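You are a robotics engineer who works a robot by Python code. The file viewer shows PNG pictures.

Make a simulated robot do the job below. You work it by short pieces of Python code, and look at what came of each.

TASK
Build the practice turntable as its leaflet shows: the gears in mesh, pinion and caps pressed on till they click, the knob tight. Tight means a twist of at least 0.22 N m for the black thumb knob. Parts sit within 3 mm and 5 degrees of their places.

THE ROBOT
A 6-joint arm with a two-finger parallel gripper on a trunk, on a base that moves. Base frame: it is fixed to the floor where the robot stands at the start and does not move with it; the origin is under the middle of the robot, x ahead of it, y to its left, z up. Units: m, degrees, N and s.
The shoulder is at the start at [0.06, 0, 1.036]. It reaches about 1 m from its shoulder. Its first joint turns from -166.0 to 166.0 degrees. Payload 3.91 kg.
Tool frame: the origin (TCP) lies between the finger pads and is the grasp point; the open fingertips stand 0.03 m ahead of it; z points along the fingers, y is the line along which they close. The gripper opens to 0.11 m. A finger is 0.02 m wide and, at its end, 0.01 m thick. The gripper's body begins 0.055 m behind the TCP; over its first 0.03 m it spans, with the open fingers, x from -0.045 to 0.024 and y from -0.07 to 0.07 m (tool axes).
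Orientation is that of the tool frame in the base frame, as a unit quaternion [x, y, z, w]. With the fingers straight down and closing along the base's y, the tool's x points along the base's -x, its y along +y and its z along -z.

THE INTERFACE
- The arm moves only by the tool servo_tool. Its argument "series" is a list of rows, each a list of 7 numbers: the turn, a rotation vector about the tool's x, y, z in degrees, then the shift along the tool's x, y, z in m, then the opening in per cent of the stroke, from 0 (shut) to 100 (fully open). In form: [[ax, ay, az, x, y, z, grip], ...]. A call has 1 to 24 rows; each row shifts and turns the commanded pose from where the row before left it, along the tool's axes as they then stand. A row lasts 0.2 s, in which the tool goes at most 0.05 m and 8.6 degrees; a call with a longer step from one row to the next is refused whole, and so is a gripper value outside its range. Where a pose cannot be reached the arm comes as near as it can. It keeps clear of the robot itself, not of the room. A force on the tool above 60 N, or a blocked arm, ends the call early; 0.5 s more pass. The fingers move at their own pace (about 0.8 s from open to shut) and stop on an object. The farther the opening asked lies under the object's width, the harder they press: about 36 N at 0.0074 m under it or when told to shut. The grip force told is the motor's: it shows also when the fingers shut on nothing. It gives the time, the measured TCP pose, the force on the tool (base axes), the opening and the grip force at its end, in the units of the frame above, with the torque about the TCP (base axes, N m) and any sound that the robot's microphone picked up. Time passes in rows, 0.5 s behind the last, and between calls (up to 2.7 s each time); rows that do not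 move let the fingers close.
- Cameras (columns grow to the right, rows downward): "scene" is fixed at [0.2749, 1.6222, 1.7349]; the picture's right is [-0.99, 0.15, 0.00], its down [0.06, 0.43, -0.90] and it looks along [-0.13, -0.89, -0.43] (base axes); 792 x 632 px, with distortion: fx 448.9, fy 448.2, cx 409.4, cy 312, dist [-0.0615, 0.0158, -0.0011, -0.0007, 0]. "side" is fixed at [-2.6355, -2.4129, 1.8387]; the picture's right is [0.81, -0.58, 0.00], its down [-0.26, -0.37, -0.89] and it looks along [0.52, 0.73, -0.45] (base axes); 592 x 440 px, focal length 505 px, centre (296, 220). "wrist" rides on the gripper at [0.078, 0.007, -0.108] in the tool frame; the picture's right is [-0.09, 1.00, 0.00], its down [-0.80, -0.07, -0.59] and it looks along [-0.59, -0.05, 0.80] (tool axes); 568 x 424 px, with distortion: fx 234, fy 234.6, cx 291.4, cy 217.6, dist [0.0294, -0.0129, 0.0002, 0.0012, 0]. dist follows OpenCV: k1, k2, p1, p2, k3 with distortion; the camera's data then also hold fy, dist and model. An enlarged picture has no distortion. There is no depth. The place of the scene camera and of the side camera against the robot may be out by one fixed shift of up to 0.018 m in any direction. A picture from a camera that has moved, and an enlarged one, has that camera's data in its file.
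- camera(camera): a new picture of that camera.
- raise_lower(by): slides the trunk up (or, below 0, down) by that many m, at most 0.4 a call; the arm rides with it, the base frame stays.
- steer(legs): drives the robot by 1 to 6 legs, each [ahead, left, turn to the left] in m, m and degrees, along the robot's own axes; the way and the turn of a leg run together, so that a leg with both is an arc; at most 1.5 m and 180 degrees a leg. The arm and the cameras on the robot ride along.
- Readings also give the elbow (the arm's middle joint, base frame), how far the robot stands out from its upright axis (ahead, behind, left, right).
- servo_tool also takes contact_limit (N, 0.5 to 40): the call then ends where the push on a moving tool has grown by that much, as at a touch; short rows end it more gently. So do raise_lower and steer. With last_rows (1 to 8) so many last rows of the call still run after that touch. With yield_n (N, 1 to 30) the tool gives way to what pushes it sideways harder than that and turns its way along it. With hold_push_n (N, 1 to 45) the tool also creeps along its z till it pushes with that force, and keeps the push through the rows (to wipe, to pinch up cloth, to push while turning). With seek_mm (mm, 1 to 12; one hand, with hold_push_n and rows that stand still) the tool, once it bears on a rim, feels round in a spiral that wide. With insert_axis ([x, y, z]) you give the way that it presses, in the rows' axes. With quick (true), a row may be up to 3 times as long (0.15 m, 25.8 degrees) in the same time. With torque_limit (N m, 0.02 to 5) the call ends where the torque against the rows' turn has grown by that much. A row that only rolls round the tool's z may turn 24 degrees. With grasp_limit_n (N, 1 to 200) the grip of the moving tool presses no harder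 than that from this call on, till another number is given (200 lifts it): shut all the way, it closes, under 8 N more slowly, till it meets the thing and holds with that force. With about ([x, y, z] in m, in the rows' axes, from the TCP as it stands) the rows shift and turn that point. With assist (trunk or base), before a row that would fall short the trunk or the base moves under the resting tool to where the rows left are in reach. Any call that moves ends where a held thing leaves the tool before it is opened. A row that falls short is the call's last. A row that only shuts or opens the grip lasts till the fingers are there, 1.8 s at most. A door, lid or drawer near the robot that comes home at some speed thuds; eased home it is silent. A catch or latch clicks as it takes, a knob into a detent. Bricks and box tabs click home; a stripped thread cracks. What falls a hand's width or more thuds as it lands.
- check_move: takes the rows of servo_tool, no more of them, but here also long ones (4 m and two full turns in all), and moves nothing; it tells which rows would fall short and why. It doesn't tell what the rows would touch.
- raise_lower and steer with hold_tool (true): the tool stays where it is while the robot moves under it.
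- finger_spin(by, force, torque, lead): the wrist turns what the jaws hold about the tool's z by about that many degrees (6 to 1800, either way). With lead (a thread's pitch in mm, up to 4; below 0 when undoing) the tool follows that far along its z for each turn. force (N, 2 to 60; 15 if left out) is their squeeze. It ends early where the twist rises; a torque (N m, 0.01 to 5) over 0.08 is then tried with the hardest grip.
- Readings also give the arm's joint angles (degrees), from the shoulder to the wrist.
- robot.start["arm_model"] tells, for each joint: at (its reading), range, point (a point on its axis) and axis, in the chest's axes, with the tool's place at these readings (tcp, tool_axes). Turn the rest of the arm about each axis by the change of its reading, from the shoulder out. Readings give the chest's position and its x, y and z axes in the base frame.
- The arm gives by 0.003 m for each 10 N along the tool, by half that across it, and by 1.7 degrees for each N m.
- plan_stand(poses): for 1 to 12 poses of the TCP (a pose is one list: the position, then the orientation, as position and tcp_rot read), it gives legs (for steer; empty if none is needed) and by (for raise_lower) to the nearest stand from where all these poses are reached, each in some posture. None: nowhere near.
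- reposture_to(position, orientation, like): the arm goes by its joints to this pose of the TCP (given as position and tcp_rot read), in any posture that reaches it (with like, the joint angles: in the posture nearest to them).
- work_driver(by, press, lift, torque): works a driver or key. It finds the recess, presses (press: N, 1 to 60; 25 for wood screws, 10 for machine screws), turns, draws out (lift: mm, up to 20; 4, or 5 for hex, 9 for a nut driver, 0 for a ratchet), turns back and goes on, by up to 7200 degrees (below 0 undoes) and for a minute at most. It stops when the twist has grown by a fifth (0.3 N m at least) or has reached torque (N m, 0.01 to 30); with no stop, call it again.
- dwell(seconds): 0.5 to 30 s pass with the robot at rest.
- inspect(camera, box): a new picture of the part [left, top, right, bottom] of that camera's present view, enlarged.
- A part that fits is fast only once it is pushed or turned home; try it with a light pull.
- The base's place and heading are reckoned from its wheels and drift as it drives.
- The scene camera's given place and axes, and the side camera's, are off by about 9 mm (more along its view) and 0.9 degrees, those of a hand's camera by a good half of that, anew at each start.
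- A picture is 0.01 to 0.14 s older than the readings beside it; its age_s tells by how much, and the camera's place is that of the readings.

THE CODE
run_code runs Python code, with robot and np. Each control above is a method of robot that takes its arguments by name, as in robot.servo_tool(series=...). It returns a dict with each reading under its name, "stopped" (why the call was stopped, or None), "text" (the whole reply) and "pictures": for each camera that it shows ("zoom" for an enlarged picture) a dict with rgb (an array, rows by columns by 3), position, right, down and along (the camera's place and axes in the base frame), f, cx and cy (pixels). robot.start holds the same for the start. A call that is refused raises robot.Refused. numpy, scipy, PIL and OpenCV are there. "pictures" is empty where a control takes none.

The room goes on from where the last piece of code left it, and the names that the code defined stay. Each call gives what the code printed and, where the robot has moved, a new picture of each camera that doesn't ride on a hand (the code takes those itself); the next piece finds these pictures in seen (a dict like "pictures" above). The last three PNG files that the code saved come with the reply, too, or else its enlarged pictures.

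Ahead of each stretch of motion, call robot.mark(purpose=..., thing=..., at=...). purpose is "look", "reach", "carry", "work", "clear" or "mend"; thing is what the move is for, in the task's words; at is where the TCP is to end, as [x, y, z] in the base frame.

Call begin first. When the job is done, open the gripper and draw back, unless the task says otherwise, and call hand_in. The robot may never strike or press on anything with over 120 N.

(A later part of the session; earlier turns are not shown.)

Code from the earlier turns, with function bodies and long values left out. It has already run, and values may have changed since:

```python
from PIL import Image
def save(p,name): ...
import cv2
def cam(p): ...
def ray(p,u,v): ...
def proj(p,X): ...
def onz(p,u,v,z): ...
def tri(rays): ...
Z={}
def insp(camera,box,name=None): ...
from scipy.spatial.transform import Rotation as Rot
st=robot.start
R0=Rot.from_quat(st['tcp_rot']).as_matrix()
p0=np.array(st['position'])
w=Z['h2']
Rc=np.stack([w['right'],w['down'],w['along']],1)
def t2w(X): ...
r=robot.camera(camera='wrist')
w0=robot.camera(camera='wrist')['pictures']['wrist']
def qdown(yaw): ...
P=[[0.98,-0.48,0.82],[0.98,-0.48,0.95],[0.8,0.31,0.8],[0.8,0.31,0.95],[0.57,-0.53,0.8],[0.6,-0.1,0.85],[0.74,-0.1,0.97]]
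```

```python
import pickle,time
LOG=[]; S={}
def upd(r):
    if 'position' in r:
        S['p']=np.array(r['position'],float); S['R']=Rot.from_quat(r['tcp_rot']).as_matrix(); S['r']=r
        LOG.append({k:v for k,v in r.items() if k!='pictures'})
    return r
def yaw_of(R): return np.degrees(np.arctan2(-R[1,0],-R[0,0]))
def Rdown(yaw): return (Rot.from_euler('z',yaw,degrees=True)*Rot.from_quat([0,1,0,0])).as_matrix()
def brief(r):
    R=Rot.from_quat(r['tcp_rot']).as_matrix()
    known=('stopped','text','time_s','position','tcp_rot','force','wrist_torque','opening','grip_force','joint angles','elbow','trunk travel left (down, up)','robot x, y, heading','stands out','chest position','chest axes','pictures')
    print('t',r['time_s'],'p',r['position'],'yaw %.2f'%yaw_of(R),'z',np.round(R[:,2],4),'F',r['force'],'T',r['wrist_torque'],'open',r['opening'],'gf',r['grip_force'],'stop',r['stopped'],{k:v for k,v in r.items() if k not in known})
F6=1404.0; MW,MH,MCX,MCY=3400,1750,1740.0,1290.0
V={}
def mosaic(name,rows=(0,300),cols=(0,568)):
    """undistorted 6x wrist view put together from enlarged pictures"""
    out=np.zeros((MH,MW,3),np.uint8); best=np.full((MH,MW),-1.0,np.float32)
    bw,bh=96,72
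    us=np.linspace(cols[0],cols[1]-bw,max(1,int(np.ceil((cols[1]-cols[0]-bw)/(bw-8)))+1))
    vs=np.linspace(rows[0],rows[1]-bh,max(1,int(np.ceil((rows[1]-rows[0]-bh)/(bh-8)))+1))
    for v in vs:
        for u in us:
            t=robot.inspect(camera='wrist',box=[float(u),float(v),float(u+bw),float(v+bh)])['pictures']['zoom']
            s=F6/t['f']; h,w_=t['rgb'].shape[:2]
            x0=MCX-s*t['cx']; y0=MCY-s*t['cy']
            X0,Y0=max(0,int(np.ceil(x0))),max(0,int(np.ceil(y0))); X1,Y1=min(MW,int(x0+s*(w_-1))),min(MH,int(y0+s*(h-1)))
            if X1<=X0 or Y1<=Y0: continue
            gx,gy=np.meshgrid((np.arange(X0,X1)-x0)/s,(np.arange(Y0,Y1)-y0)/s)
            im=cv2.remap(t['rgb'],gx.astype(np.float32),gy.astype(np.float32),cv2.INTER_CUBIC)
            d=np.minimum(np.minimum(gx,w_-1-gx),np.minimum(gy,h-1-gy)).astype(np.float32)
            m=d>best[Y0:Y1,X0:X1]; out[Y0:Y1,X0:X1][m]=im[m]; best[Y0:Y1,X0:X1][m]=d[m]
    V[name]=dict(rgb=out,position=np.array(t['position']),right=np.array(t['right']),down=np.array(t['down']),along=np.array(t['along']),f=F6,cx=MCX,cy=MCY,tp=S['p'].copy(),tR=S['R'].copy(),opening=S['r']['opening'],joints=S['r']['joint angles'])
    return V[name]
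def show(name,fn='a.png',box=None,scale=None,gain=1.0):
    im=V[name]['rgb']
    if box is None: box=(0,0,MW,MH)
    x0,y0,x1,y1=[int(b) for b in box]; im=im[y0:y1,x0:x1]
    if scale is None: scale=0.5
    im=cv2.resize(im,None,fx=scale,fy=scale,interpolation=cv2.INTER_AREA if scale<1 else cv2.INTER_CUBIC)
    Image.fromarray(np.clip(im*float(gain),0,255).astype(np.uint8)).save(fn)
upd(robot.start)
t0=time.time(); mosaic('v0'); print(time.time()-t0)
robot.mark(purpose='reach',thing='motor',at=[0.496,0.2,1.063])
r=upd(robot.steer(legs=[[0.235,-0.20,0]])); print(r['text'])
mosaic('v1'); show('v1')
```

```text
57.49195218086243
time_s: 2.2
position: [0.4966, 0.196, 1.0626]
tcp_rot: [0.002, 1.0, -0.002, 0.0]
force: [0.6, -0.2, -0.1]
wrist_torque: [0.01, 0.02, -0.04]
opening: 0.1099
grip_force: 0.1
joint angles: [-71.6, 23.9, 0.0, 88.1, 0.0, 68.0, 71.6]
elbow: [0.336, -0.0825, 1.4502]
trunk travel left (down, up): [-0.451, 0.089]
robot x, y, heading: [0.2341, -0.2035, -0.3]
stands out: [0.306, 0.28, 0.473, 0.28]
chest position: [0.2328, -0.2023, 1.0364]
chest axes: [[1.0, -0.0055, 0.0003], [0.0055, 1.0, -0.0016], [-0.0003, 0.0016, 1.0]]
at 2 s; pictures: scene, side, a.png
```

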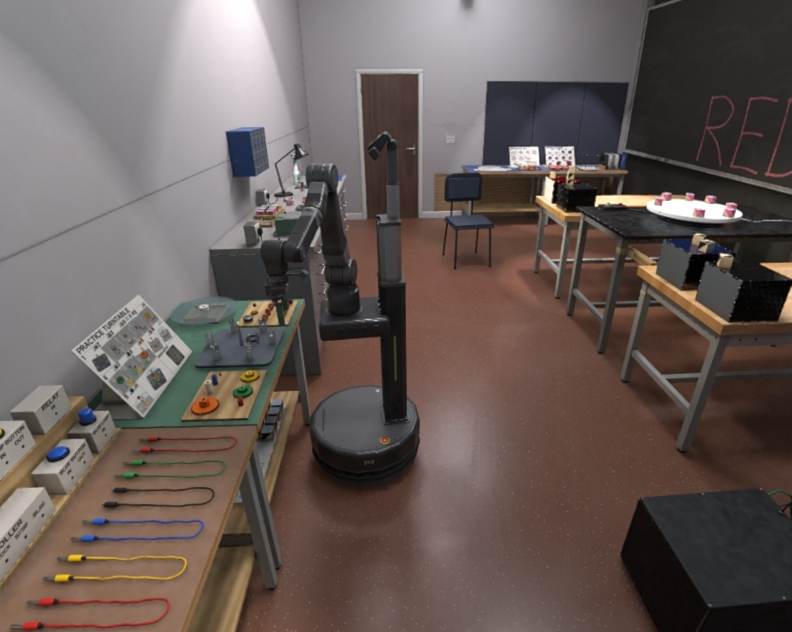

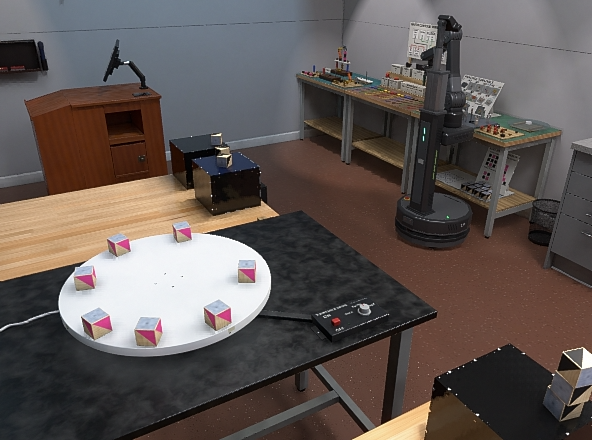

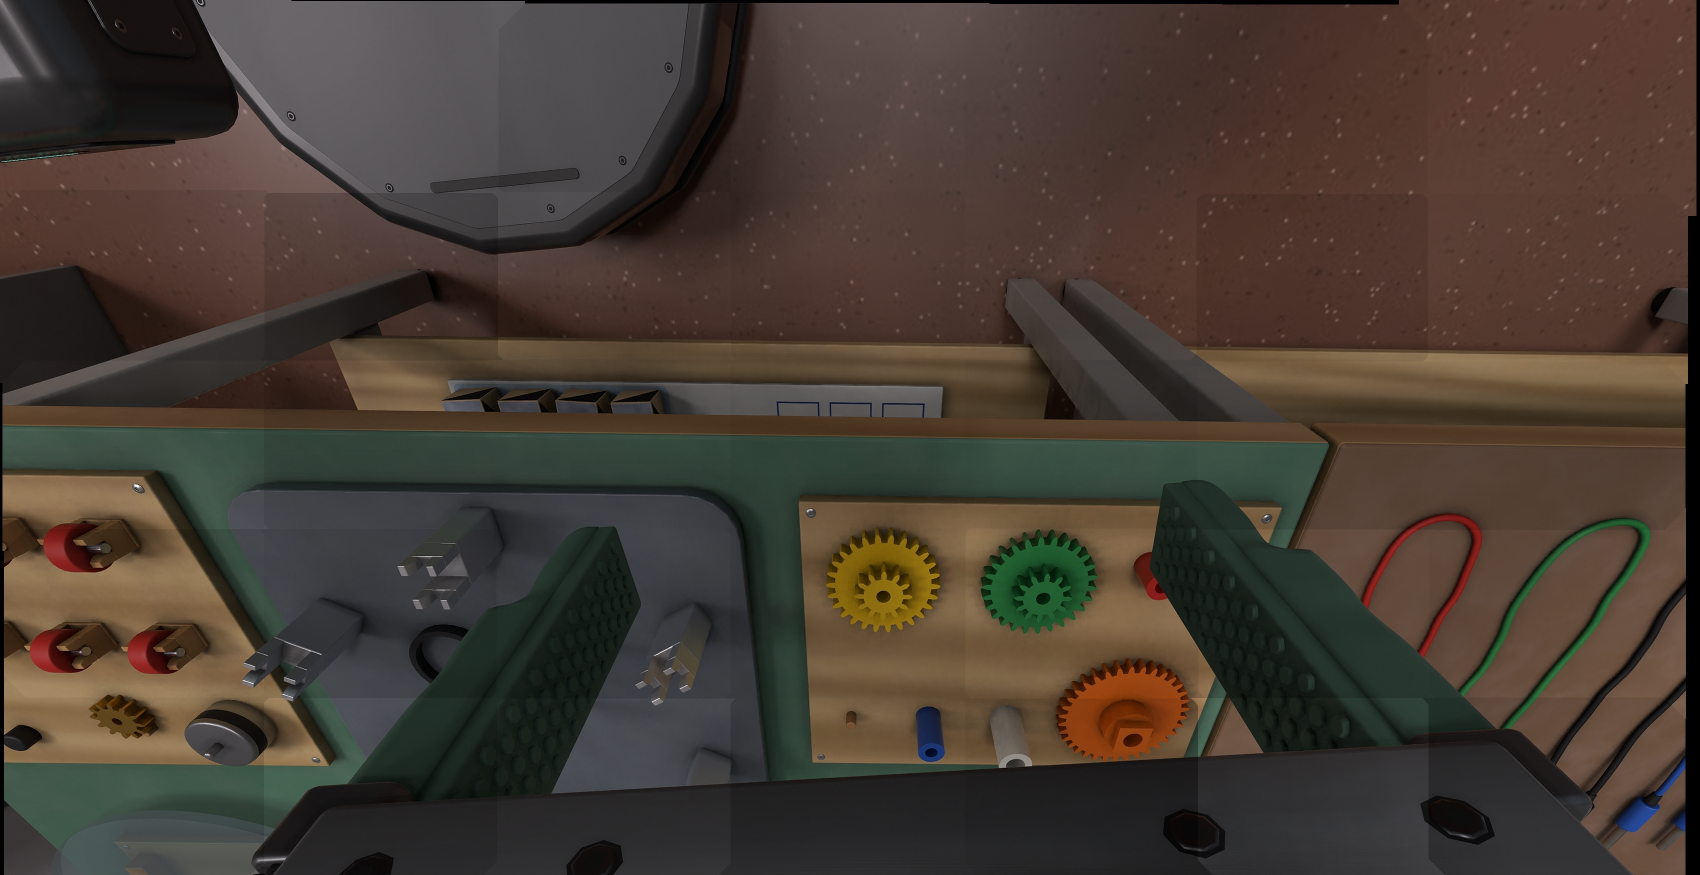

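```python
from scipy.spatial.transform import Slerp
def camtool(v):
    Rc=np.stack([v['right'],v['down'],v['along']],1)
    return v['tR'].T@(v['position']-v['tp']), v['tR'].T@Rc
for k in ('v0','v1'): print(camtool(V[k])[0], camtool(V[k])[1][:,2], camtool(V[k])[1][:,0])
def rounded(pts,rad):
    pts=[np.array(p,float) for p in pts]; out=[pts[0]]
    for i in range(1,len(pts)-1):
        a,b,c=pts[i-1],pts[i],pts[i+1]
        la,lc=np.linalg.norm(a-b),np.linalg.norm(c-b)
        ra=min(rad,la*(0.5 if i>1 else 0.9)); rc=min(rad,lc*(0.5 if i<len(pts)-2 else 0.9))
        A=b+(a-b)/max(la,1e-9)*ra; C=b+(c-b)/max(lc,1e-9)*rc
        for t in np.linspace(0,1,15): out.append((1-t)**2*A+2*t*(1-t)*b+t*t*C)
    out.append(pts[-1]); return np.array(out)
def plan(pts,R1,grip,p0=None,R0=None,vmax=0.045,wmax=8.0,rad=0.04,turn=(0,1),gspan=(0,0.5),nmin=2,g0=None):
    """rows for a smooth path through pts; the turn and the grip change run on the way"""
    p0=S['p'] if p0 is None else p0; R0=S['R'] if R0 is None else R0
    g0=S.get('g',100) if g0 is None else g0
    path=rounded([p0]+list(pts),rad); s=np.r_[0,np.cumsum(np.linalg.norm(np.diff(path,axis=0),axis=1))]; L=max(s[-1],1e-9)
    if isinstance(R1,tuple): dy=R1[1]; R1=Rdown(R1[0])
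    else: dy=None
    if dy is None: rv=Rot.from_matrix(R1@R0.T).as_rotvec(); ang=np.degrees(np.linalg.norm(rv)); Rf=lambda a: Rot.from_rotvec(rv*a).as_matrix()@R0
    else:
        Rz=Rot.from_euler('z',dy,degrees=True).as_matrix(); rv=Rot.from_matrix(R1@(Rz@R0).T).as_rotvec(); ang=abs(dy)+np.degrees(np.linalg.norm(rv))
        Rf=lambda a: Rot.from_rotvec(rv*a).as_matrix()@Rot.from_euler('z',dy*a,degrees=True).as_matrix()@R0
    u=np.linspace(0,1,2001); a=np.clip((u-turn[0])/(turn[1]-turn[0]),0,1)
    cost=np.r_[0,np.cumsum(np.maximum(np.diff(u)*L/vmax,np.diff(a)*ang/wmax))]
    n=max(nmin,int(np.ceil(cost[-1]+1.4)))
    while True:
        wgt=np.ones(n)
        if n>=4: wgt[0]=0.55; wgt[-1]=0.3; wgt[-2]=0.7
        if wgt.sum()>=cost[-1]: break
        n+=1
    cs=np.cumsum(wgt)/wgt.sum()*cost[-1]; us=np.interp(cs,cost,u)
    rows=[]; pp,RR=p0,R0
    for uu in us:
        p=np.array([np.interp(uu*L,s,path[:,i]) for i in range(3)]); R=Rf(np.clip((uu-turn[0])/(turn[1]-turn[0]),0,1))
        g=grip if uu>=gspan[0] else g0
        rows.append([float(x) for x in np.r_[np.degrees(Rot.from_matrix(RR.T@R).as_rotvec()),RR.T@(p-pp),g]]); pp,RR=p,R
    return rows
def run(rows,**kw):
    for i in range(0,len(rows),24):
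        r=upd(robot.servo_tool(series=rows[i:i+24],**kw)); S['g']=rows[min(i+23,len(rows)-1)][6]
        if r['stopped']: break
    brief(r); return r
def go(pts,yaw,grip,kw={},**k):
    R1=yaw if isinstance(yaw,(tuple,np.ndarray)) else Rdown(yaw)
    rows=plan(pts,R1,grip,**k); r=run(rows,**kw); print(' rows',len(rows),'miss mm',np.round((S['p']-np.array(pts[-1]))*1000,1)); return r
for nm,(u,v,z) in dict(motor=(212*2,748*2,0.80),yellow=(883*2,596*2,0.785),ring=(455*2,655*2,0.775),screwA=(811*2,513*2,0.77),screwB=(138*2,488*2,0.77)).items(): print(nm,onz(V['v1'],u,v,z))
for nm,a,b in (('yellow',(883,596),('s3',592,139)),('motor',(212,748),('s2',184,327)),('screwA',(811,513),('s3',712,124))):
    print(nm,tri([ray(V['v1'],a[0]*2,a[1]*2),ray(Z[b[0]],b[1],b[2])]))
```

```text
[ 0.0771  0.0057 -0.1082] [-0.5899 -0.0491  0.806 ] [-0.0861  0.9963 -0.0023]
[ 0.0778  0.0072 -0.1081] [-0.5919 -0.0523  0.8043] [-0.0891  0.996  -0.0009]
motor [ 0.7417 -0.3163  0.8   ]
yellow [0.664  0.1882 0.785 ]
ring [ 0.692  -0.1189  0.775 ]
screwA [0.6084 0.148  0.77  ]
screwB [ 0.5542 -0.2594  0.77  ]
yellow (array([0.6461, 0.1889, 0.8273]), [0.0076539188585390515, 0.007653918858538902])
motor (array([ 0.7354, -0.2982,  0.826 ]), [0.013208920530732454, 0.013208920530732495])
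screwA (array([0.5984, 0.1523, 0.8086]), [0.007480265568261178, 0.007480265568261154])
at 2 s; pictures: none, as the robot has not moved
```

```python
robot.mark(purpose='reach',thing='motor',at=[0.69,-0.07,1.02])
r=go([[0.69,-0.07,1.02]],10,100)
mosaic('v2'); show('v2'); print(camtool(V['v2'])[0], camtool(V['v2'])[1][:,2], camtool(V['v2'])[1][:,0]); print(r['text'])
```

```text
t 5.2 p [0.69, -0.0723, 1.0183] yaw 9.87 z [-0.0027  0.0078 -1.    ] F [-0.5, 0.9, 0.6] T [0.01, 0.0, 0.02] open 0.1099 gf 0.0 stop None {"joints allow a turn about the tool's z of": [150.0, -190.0]}
 rows 9 miss mm [ 0.  -2.3 -1.7]
[ 0.0773  0.0068 -0.1092] [-0.5915 -0.0551  0.8044] [-0.0899  0.9959  0.002 ]
time_s: 5.2
position: [0.69, -0.0723, 1.0183]
tcp_rot: [-0.086, 0.996, 0.004, -0.001]
force: [-0.5, 0.9, 0.6]
wrist_torque: [0.01, 0.0, 0.02]
opening: 0.1099
grip_force: 0.0
joint angles: [-27.7, 23.7, 0.0, 96.8, 0.4, 59.5, 17.4]
elbow: [0.4048, -0.1454, 1.4488]
joints allow a turn about the tool's z of: [150.0, -190.0]
trunk travel left (down, up): [-0.451, 0.089]
robot x, y, heading: [0.2343, -0.2036, -0.3]
stands out: [0.504, 0.28, 0.28, 0.28]
chest position: [0.2344, -0.205, 1.0357]
chest axes: [[1.0, -0.0055, -0.0007], [0.0055, 1.0, -0.0005], [0.0007, 0.0005, 1.0]]
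at 5 s; pictures: scene, side, a.png
```

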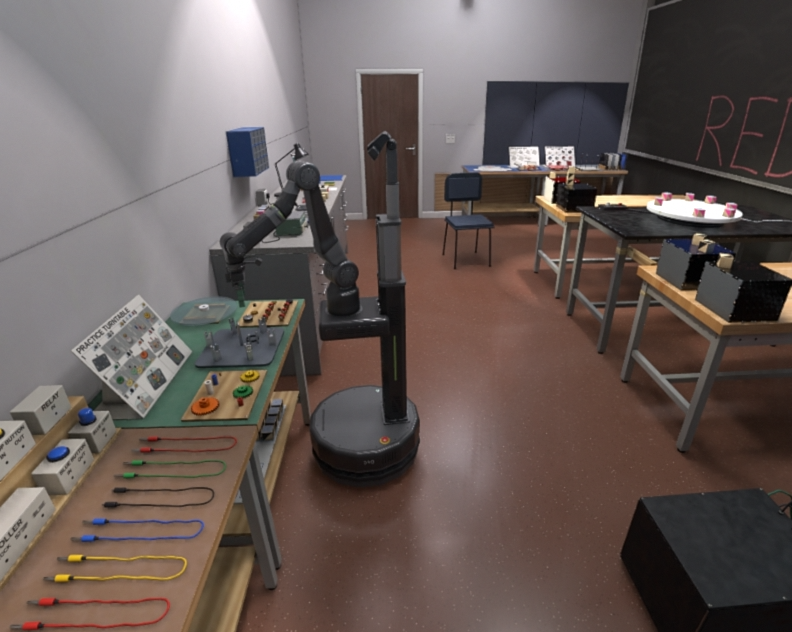

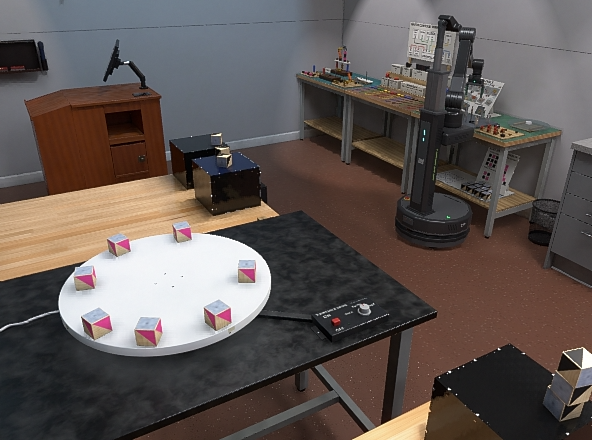

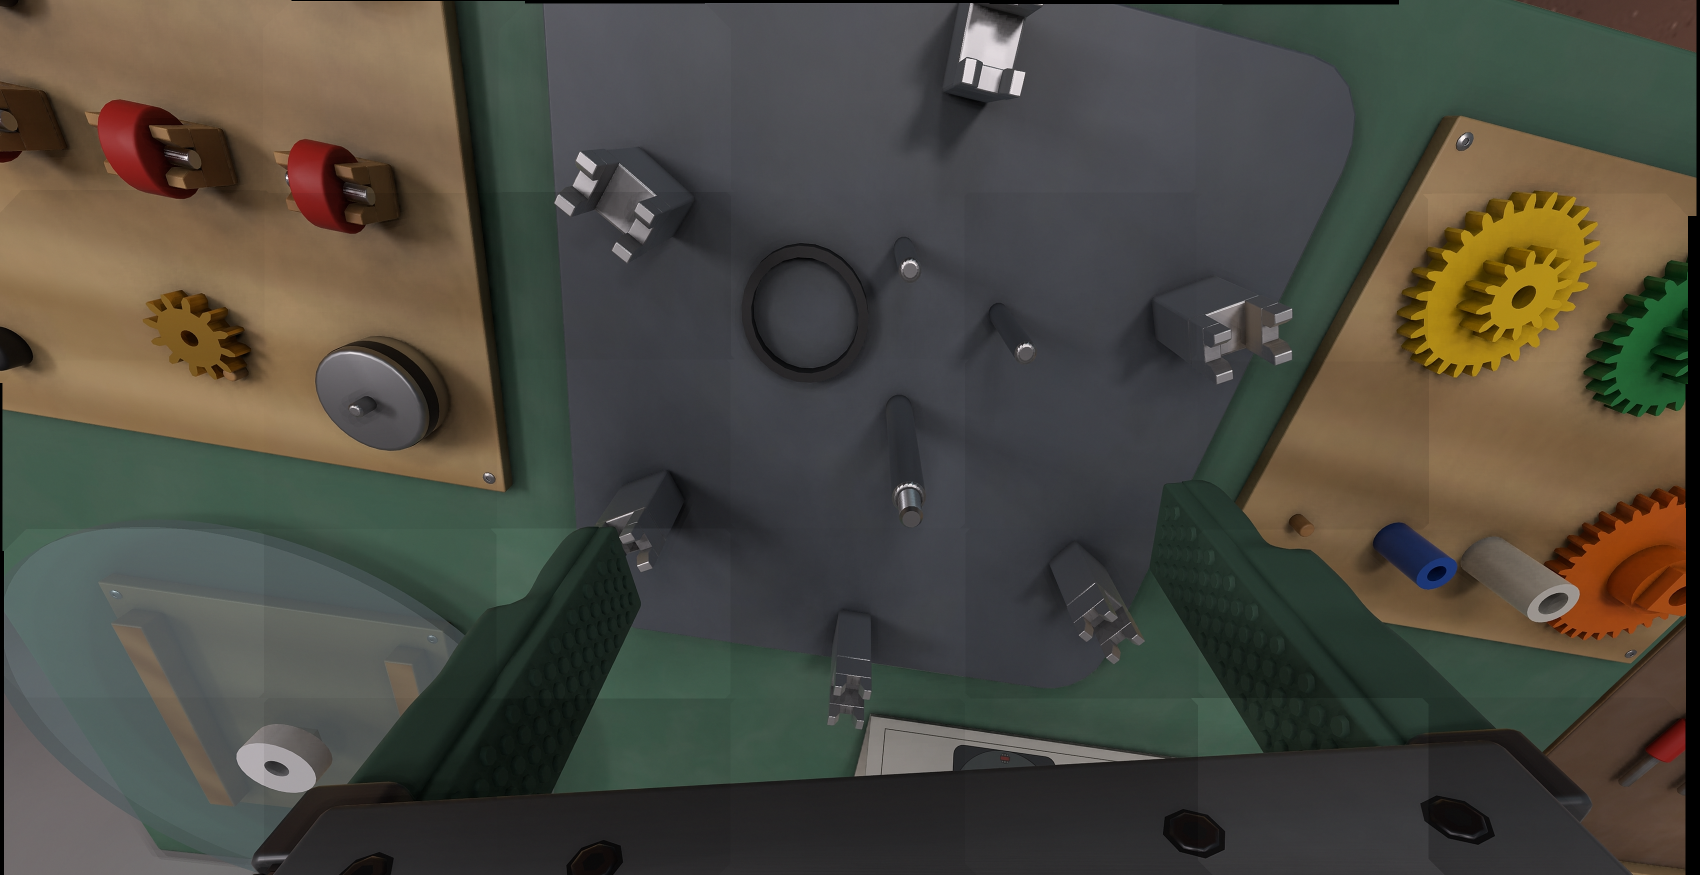

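```python
pp={'motor':((212,748),(356,409)),'yellow':((883,596),(1524,297)),'screwA1':((811,513),(1465,141)),'screwB':((316,760),(489,477)),'blue':((931,752),(1437,573)),'white':((1015,764),(1553,603)),'pinion':((117,720),(190,339))}
for k,(a,b) in pp.items():
    X,e=tri([ray(V['v1'],a[0]*2,a[1]*2),ray(V['v2'],b[0]*2,b[1]*2)]); print(k,X,np.round(e,4))
for k,(u,v,z) in dict(ring=(805,312,0.815),pinY=(909,269,0.86),pinG=(1024,351,0.87),post=(911,517,0.92),platter=(277,768,0.85)).items(): print(k,onz(V['v2'],2*u,2*v,z))
show('v2','a.png',(1400,400,2300,1100),1.5,1.6)
show('v2','b.png',(200,500,1100,1000),1.5,1.3)
show('v2','c.png',(1080,240,1480,560),3,1.3)
```

```text
motor [ 0.731  -0.2977  0.8129] [0.0007 0.0007]
yellow [0.645  0.1899 0.8166] [0.001 0.001]
screwA1 [0.5973 0.1517 0.7947] [0.0006 0.0006]
screwB [ 0.7698 -0.2582  0.7903] [0.0002 0.0002]
blue [0.7639 0.2126 0.831 ] [0.0011 0.0011]
white [0.7699 0.2678 0.8416] [0.0014 0.0014]
pinion [ 0.7115 -0.3702  0.7972] [0.0003 0.0003]
ring [ 0.6753 -0.0994  0.815 ]
pinY [ 0.65   -0.0618  0.86  ]
pinG [ 0.6707 -0.0195  0.87  ]
post [ 0.7128 -0.0569  0.92  ]
platter [ 0.9273 -0.3851  0.85  ]
at 5 s; pictures: a.png, b.png, c.png
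```

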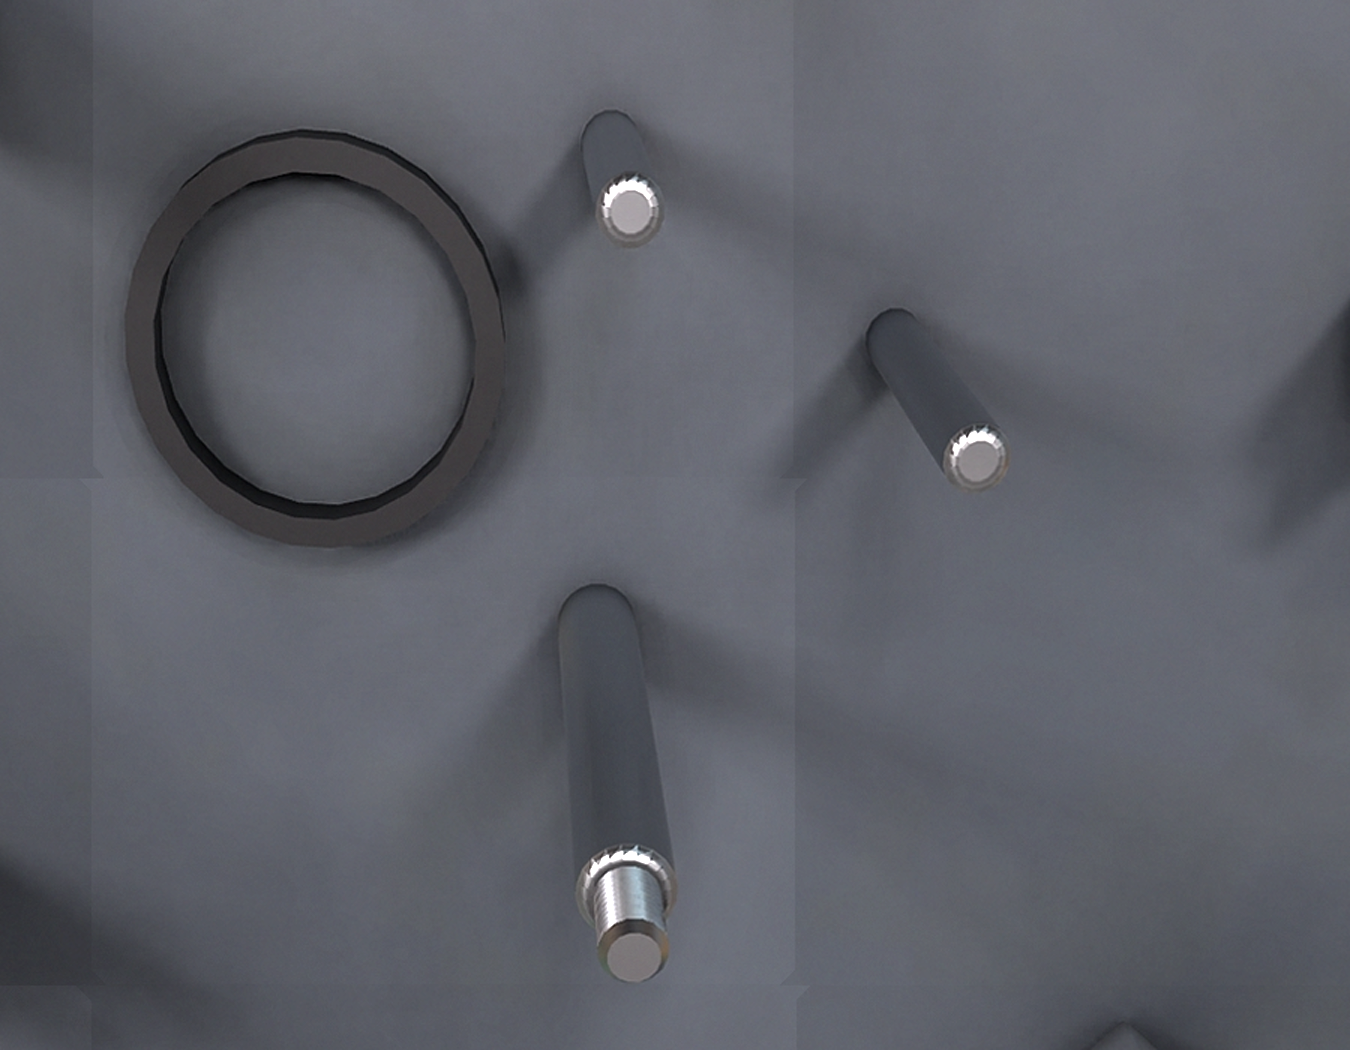

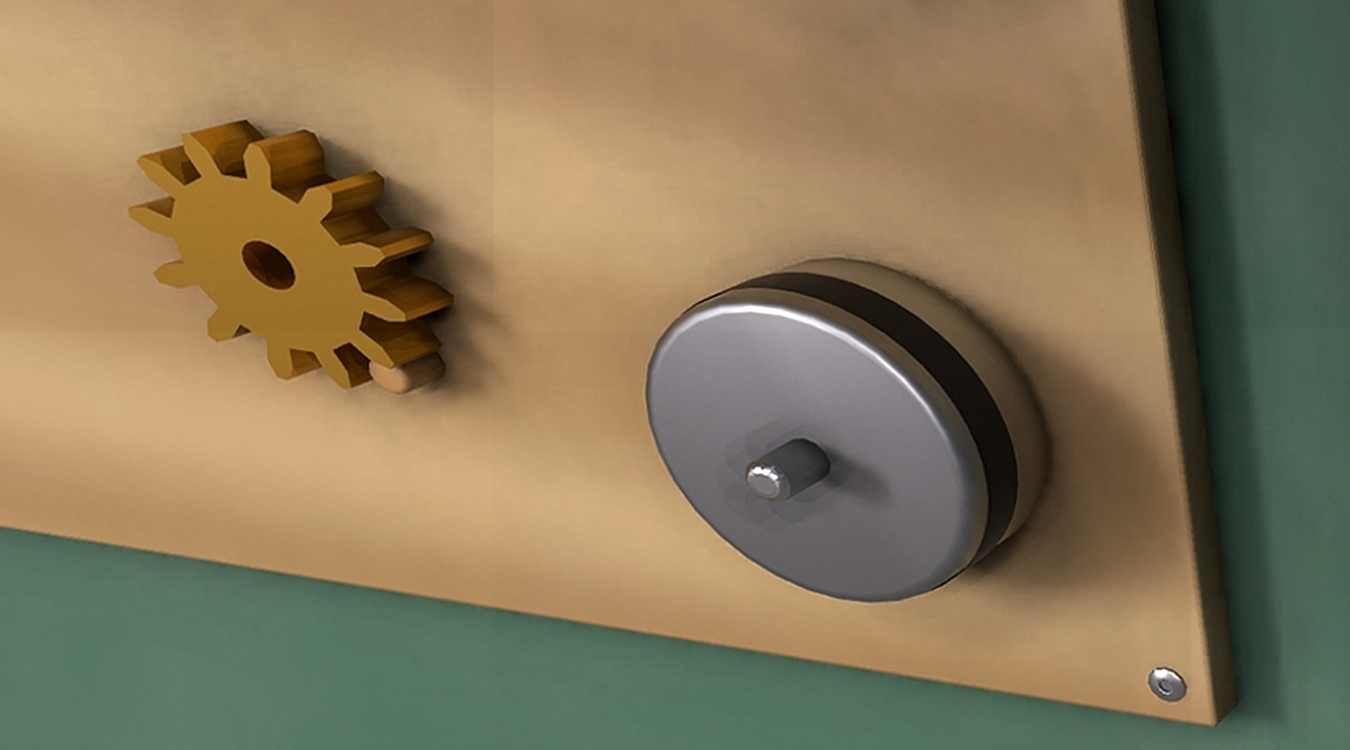

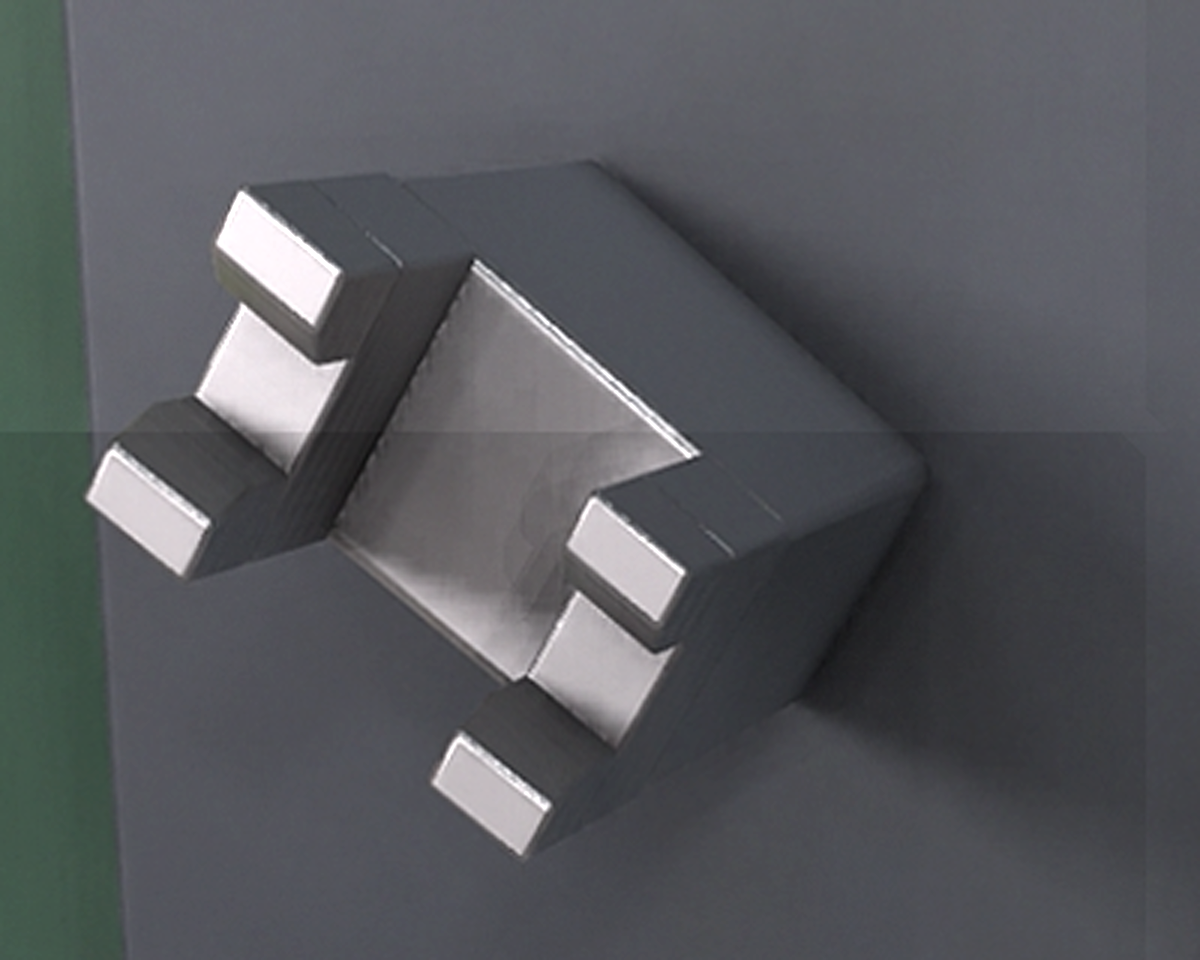

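```python
robot.mark(purpose='reach',thing='motor',at=[0.715,-0.21,0.965])
r=go([[0.715,-0.21,0.965]],42,56)
mosaic('v3'); show('v3'); print(camtool(V['v3'])[0], camtool(V['v3'])[1][:,2], camtool(V['v3'])[1][:,0]); print(r['text'])
```

```text
t 6.8 p [0.7157, -0.2118, 0.9665] yaw 42.09 z [-0.0026  0.0011 -1.    ] F [-0.2, -0.5, 0.1] T [0.01, -0.02, 0.01] open 0.0618 gf 0.1 stop None {"joints allow a turn about the tool's z of": [200.0, -140.0]}
 rows 6 miss mm [ 0.7 -1.8  1.5]
[ 0.0784  0.0057 -0.1087] [-0.5912 -0.0558  0.8046] [-0.0898  0.996   0.0032]
time_s: 6.8
position: [0.7157, -0.2118, 0.9665]
tcp_rot: [-0.359, 0.933, 0.001, -0.001]
force: [-0.2, -0.5, 0.1]
wrist_torque: [0.01, -0.02, 0.01]
opening: 0.0618
grip_force: 0.1
joint angles: [-8.3, 29.2, 0.0, 99.4, 0.0, 51.5, -34.1]
elbow: [0.4604, -0.18, 1.4366]
joints allow a turn about the tool's z of: [200.0, -140.0]
trunk travel left (down, up): [-0.451, 0.089]
robot x, y, heading: [0.2343, -0.2036, -0.3]
stands out: [0.538, 0.28, 0.28, 0.28]
chest position: [0.2346, -0.2054, 1.0357]
chest axes: [[1.0, -0.0055, -0.0009], [0.0055, 1.0, -0.0002], [0.0009, 0.0002, 1.0]]
at 7 s; pictures: scene, side, a.png
```

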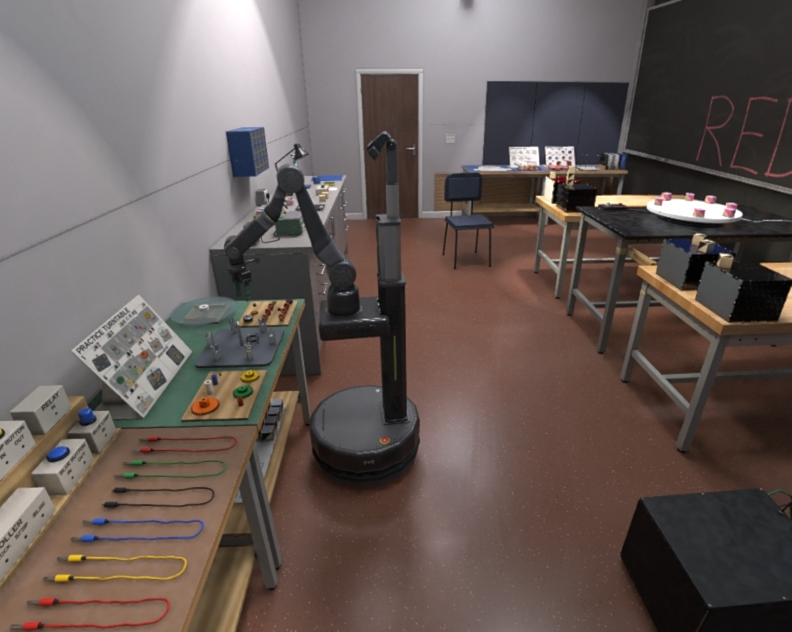

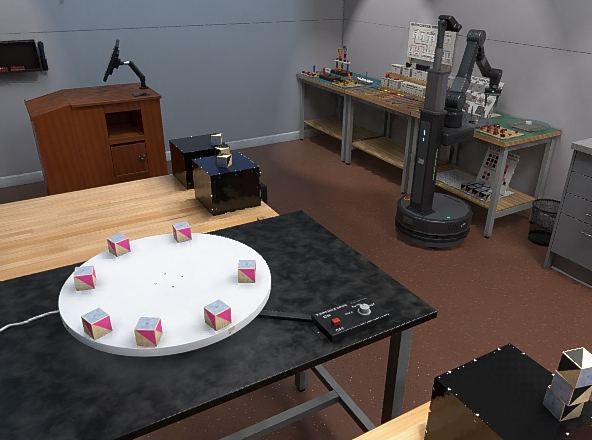

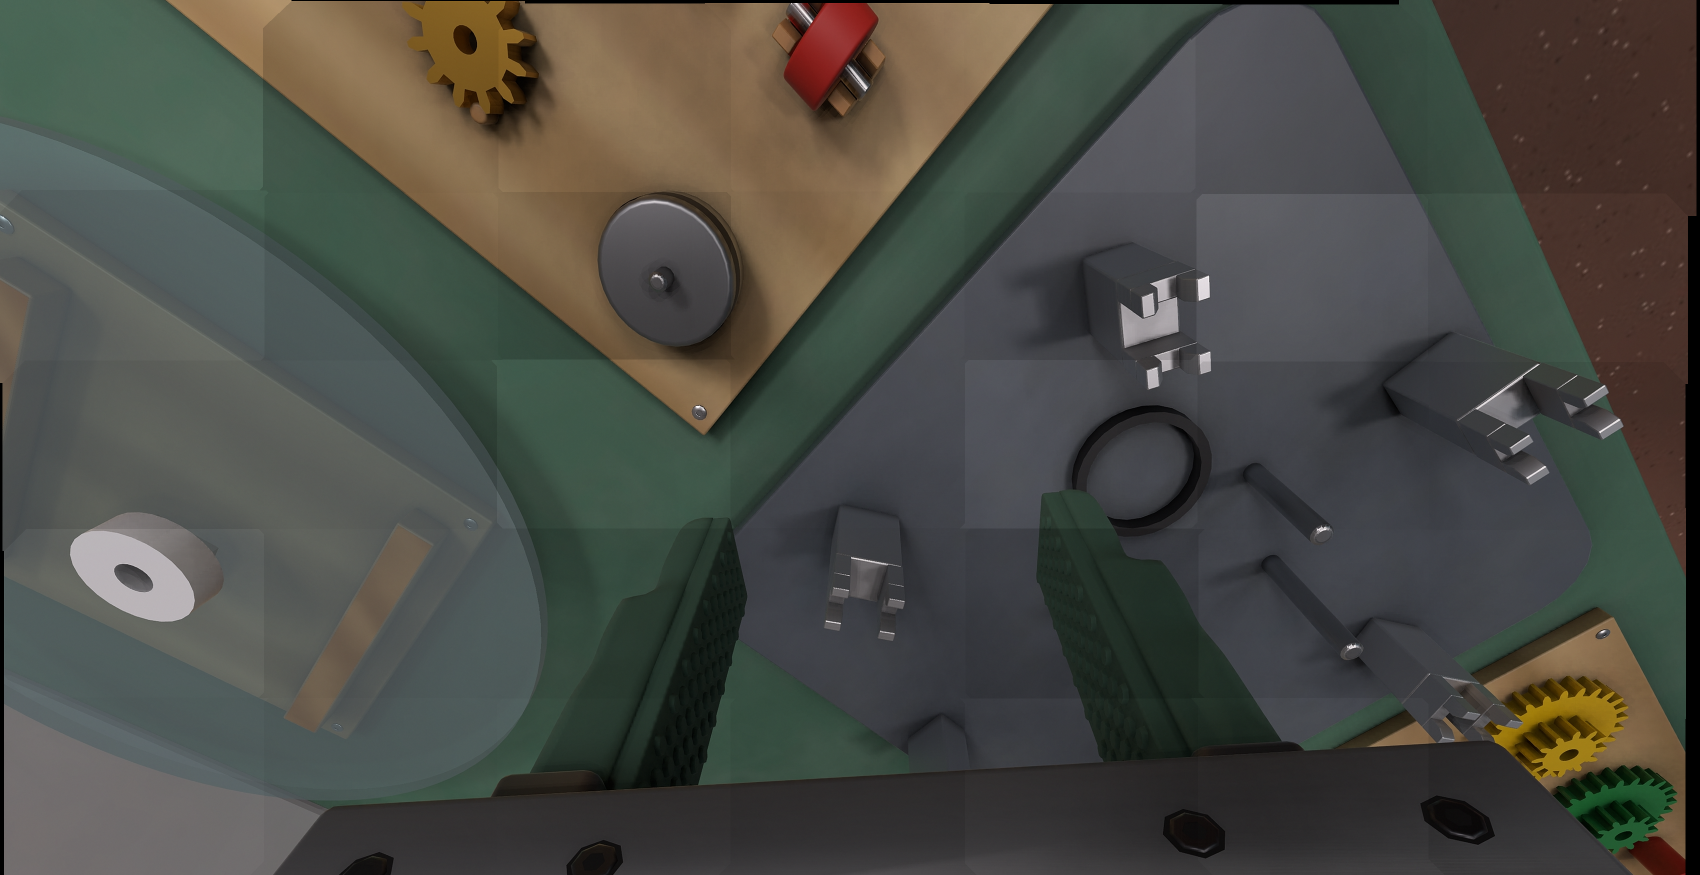

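```python
robot.mark(purpose='reach',thing='motor',at=[0.731,-0.298,0.875])
r=go([[0.729,-0.29,0.91],[0.731,-0.298,0.875]],65,56)
mosaic('v4'); show('v4'); print(camtool(V['v4'])[0], camtool(V['v4'])[1][:,2], camtool(V['v4'])[1][:,0]); print(r['text'])
```

```text
t 8.2 p [0.7317, -0.2956, 0.8745] yaw 65.09 z [ 0.006  -0.0057 -1.    ] F [0.0, 1.3, -0.6] T [0.02, 0.0, 0.01] open 0.0618 gf 0.0 stop None {"joints allow a turn about the tool's z of": [240.0, -100.0]}
 rows 5 miss mm [ 0.7  2.4 -0.5]
[ 0.0792  0.0072 -0.1088] [-0.5932 -0.0536  0.8033] [-0.091   0.9959 -0.0007]
time_s: 8.2
position: [0.7317, -0.2956, 0.8745]
tcp_rot: [-0.538, 0.843, -0.004, 0.001]
force: [0.0, 1.3, -0.6]
wrist_torque: [0.02, 0.0, 0.01]
opening: 0.0618
grip_force: 0.0
joint angles: [3.0, 41.8, 0.0, 98.8, -0.4, 39.0, -68.0]
elbow: [0.5472, -0.2165, 1.3886]
joints allow a turn about the tool's z of: [240.0, -100.0]
trunk travel left (down, up): [-0.451, 0.089]
robot x, y, heading: [0.2343, -0.2036, -0.3]
stands out: [0.559, 0.28, 0.28, 0.28]
chest position: [0.2355, -0.2042, 1.0356]
chest axes: [[1.0, -0.0055, -0.0012], [0.0055, 1.0, 0.0002], [0.0012, -0.0002, 1.0]]
at 8 s; pictures: scene, side, a.png
```

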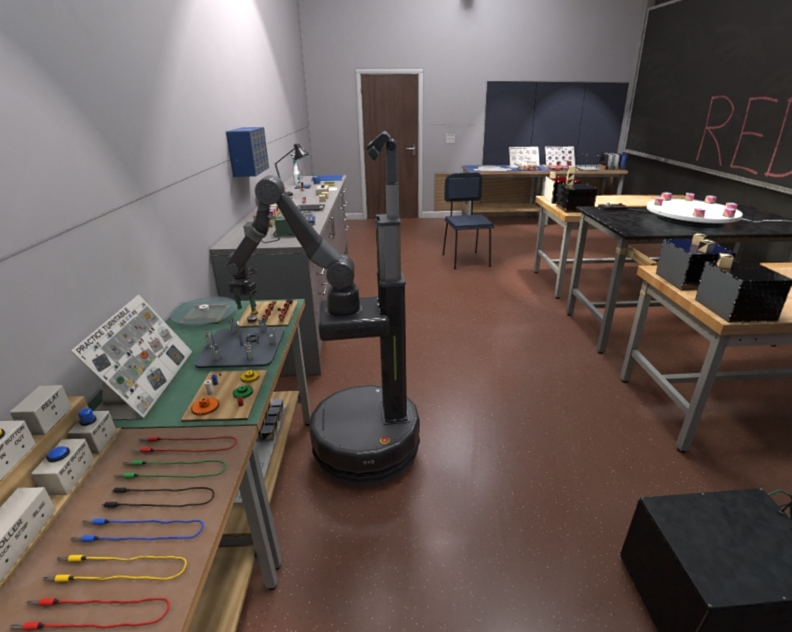

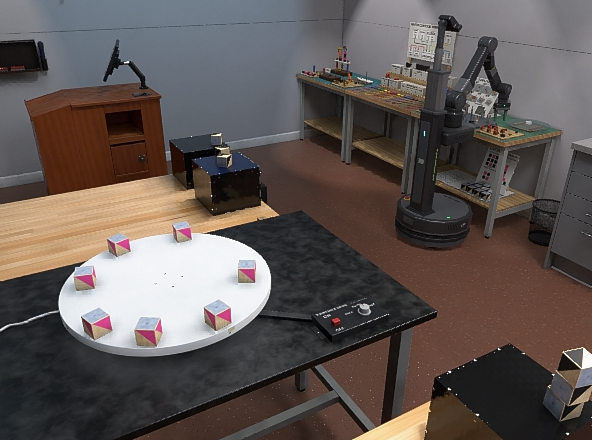

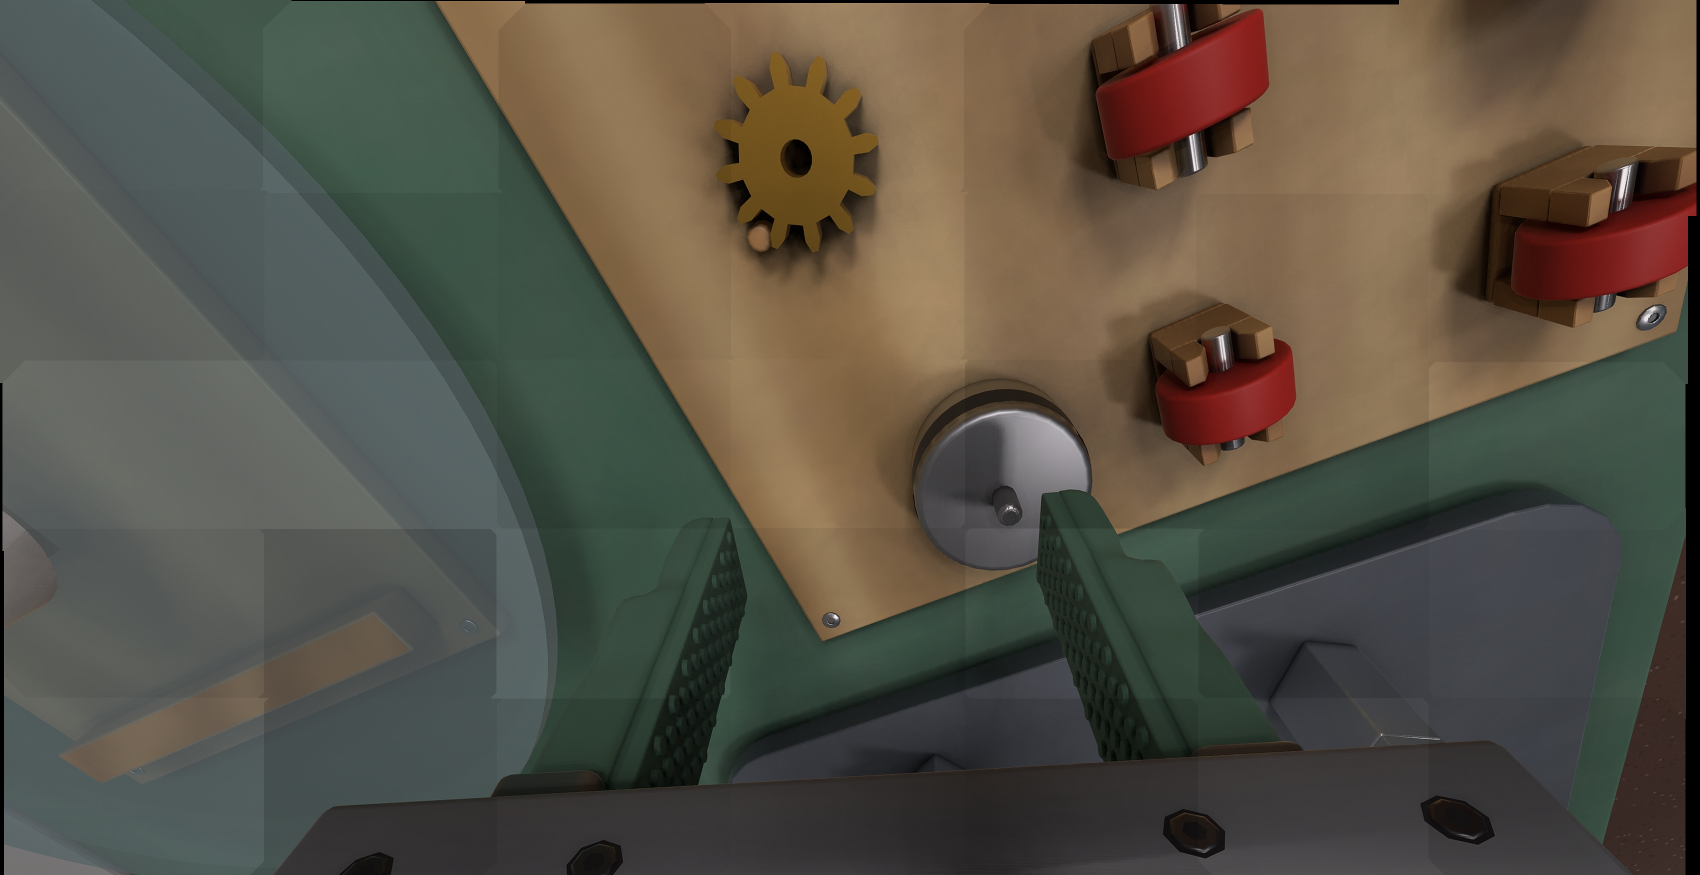

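```python
O={}  # (view,name) -> (u,v) in the 6x view
def add(view,d,s=2.0):
    for k,(u,v) in d.items(): O[(view,k)]=np.array([u*s+(s-1)/2,v*s+(s-1)/2],float)
add('v1',dict(motor=(211,748),yellow=(883,596),green=(1043,598),orange=(1132,740),sA1=(811,513),sA2=(1267,518),sA3=(821,757),sB1=(138,488),sB2=(316,760),blue=(931,752),white=(1015,764),pinion=(117,720)))
add('v2',dict(motor=(355,409),yellow=(1524,297),sA1=(1465,141),sA4=(1631,653),sB2=(489,477),blue=(1437,573),white=(1553,603),pinion=(190,338),pinY=(910,270),pinG=(1026,353),post=(911,519),platter=(277,768),sP1=(432,636),sP2=(115,594)))
add('v3',dict(motor=(656,281),yellow=(1570,754),green=(1623,835),sA1=(1603,633),sB2=(699,412),pinion=(465,39),pinY=(1323,535),pinG=(1353,653),platter=(133,578),sP1=(470,523),sP2=(4,224),sP3=(337,727)))
add('v4',dict(motor=(1010,515),pinion=(796,158),sB2=(831,620),sB1=(1651,316),sP1=(470,626),sP3=(137,772)))
def sheet(keys,fn='a.png',h=32,sc=4,nc=6,gain=1.4):
    n=len(keys); nr=(n+nc-1)//nc; c=2*h*sc
    out=np.zeros((nr*c,nc*c,3),np.uint8)
    for i,k in enumerate(keys):
        u,v=O[k]; M=np.array([[sc,0,c/2-sc*u],[0,sc,c/2-sc*v]],float)
        im=np.clip(cv2.warpAffine(V[k[0]]['rgb'],M,(c,c),flags=cv2.INTER_CUBIC)*gain,0,255).astype(np.uint8)
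        for d in range(-h,h+1,5):
            pass
        for d in range(-30,31,10):
            cv2.circle(im,(c//2+d*sc,c//2),1,(0,255,255),-1); cv2.circle(im,(c//2,c//2+d*sc),1,(0,255,255),-1)
        cv2.circle(im,(c//2,c//2),2,(255,0,0),-1)
        cv2.putText(im,k[0]+' '+k[1],(3,14),0,0.5,(255,255,0),1); im[0]=0; im[:,0]=0
        out[(i//nc)*c:(i//nc+1)*c,(i%nc)*c:(i%nc+1)*c]=im
    Image.fromarray(out).save(fn)
ks=list(O); sheet(ks[:24],'a.png'); sheet(ks[24:],'b.png')
for nm in sorted({k[1] for k in O}):
    rs=[ray(V[k[0]],*O[k]) for k in O if k[1]==nm]
    if len(rs)>1: X,e=tri(rs); print(nm,X,np.round(np.array(e)*1000,1))
```

```text
blue [0.764  0.2128 0.831 ] [1.1 1.1]
green [0.6557 0.2852 0.8137] [0.3 0.3]
motor [ 0.7169 -0.2842  0.831 ] [ 6.6  7.5  9.9 16.3]
pinG [ 0.6726 -0.0168  0.8622] [0.5 0.5]
pinY [ 0.651  -0.0608  0.8505] [0.7 0.7]
pinion [ 0.7099 -0.3683  0.7992] [0.7 1.  1.5 1.2]
platter [ 0.958  -0.4144  0.8238] [0.5 0.5]
sA1 [0.5974 0.1517 0.7927] [0.6 1.6 1.5]
sB1 [ 0.5453 -0.2339  0.7932] [1.6 1.6]
sB2 [ 0.7697 -0.2582  0.7909] [0.5 0.5 1.8 1.2]
sP1 [ 0.8748 -0.316   0.7909] [1.6 1.6 1.4]
sP2 [ 0.8632 -0.4923  0.7828] [0. 0.]
sP3 [ 1.032  -0.3333  0.7993] [0.4 0.4]
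white [0.77   0.268  0.8417] [1.4 1.4]
yellow [0.6453 0.1902 0.815 ] [0.6 1.8 1.3]
at 8 s; pictures: a.png, b.png
```

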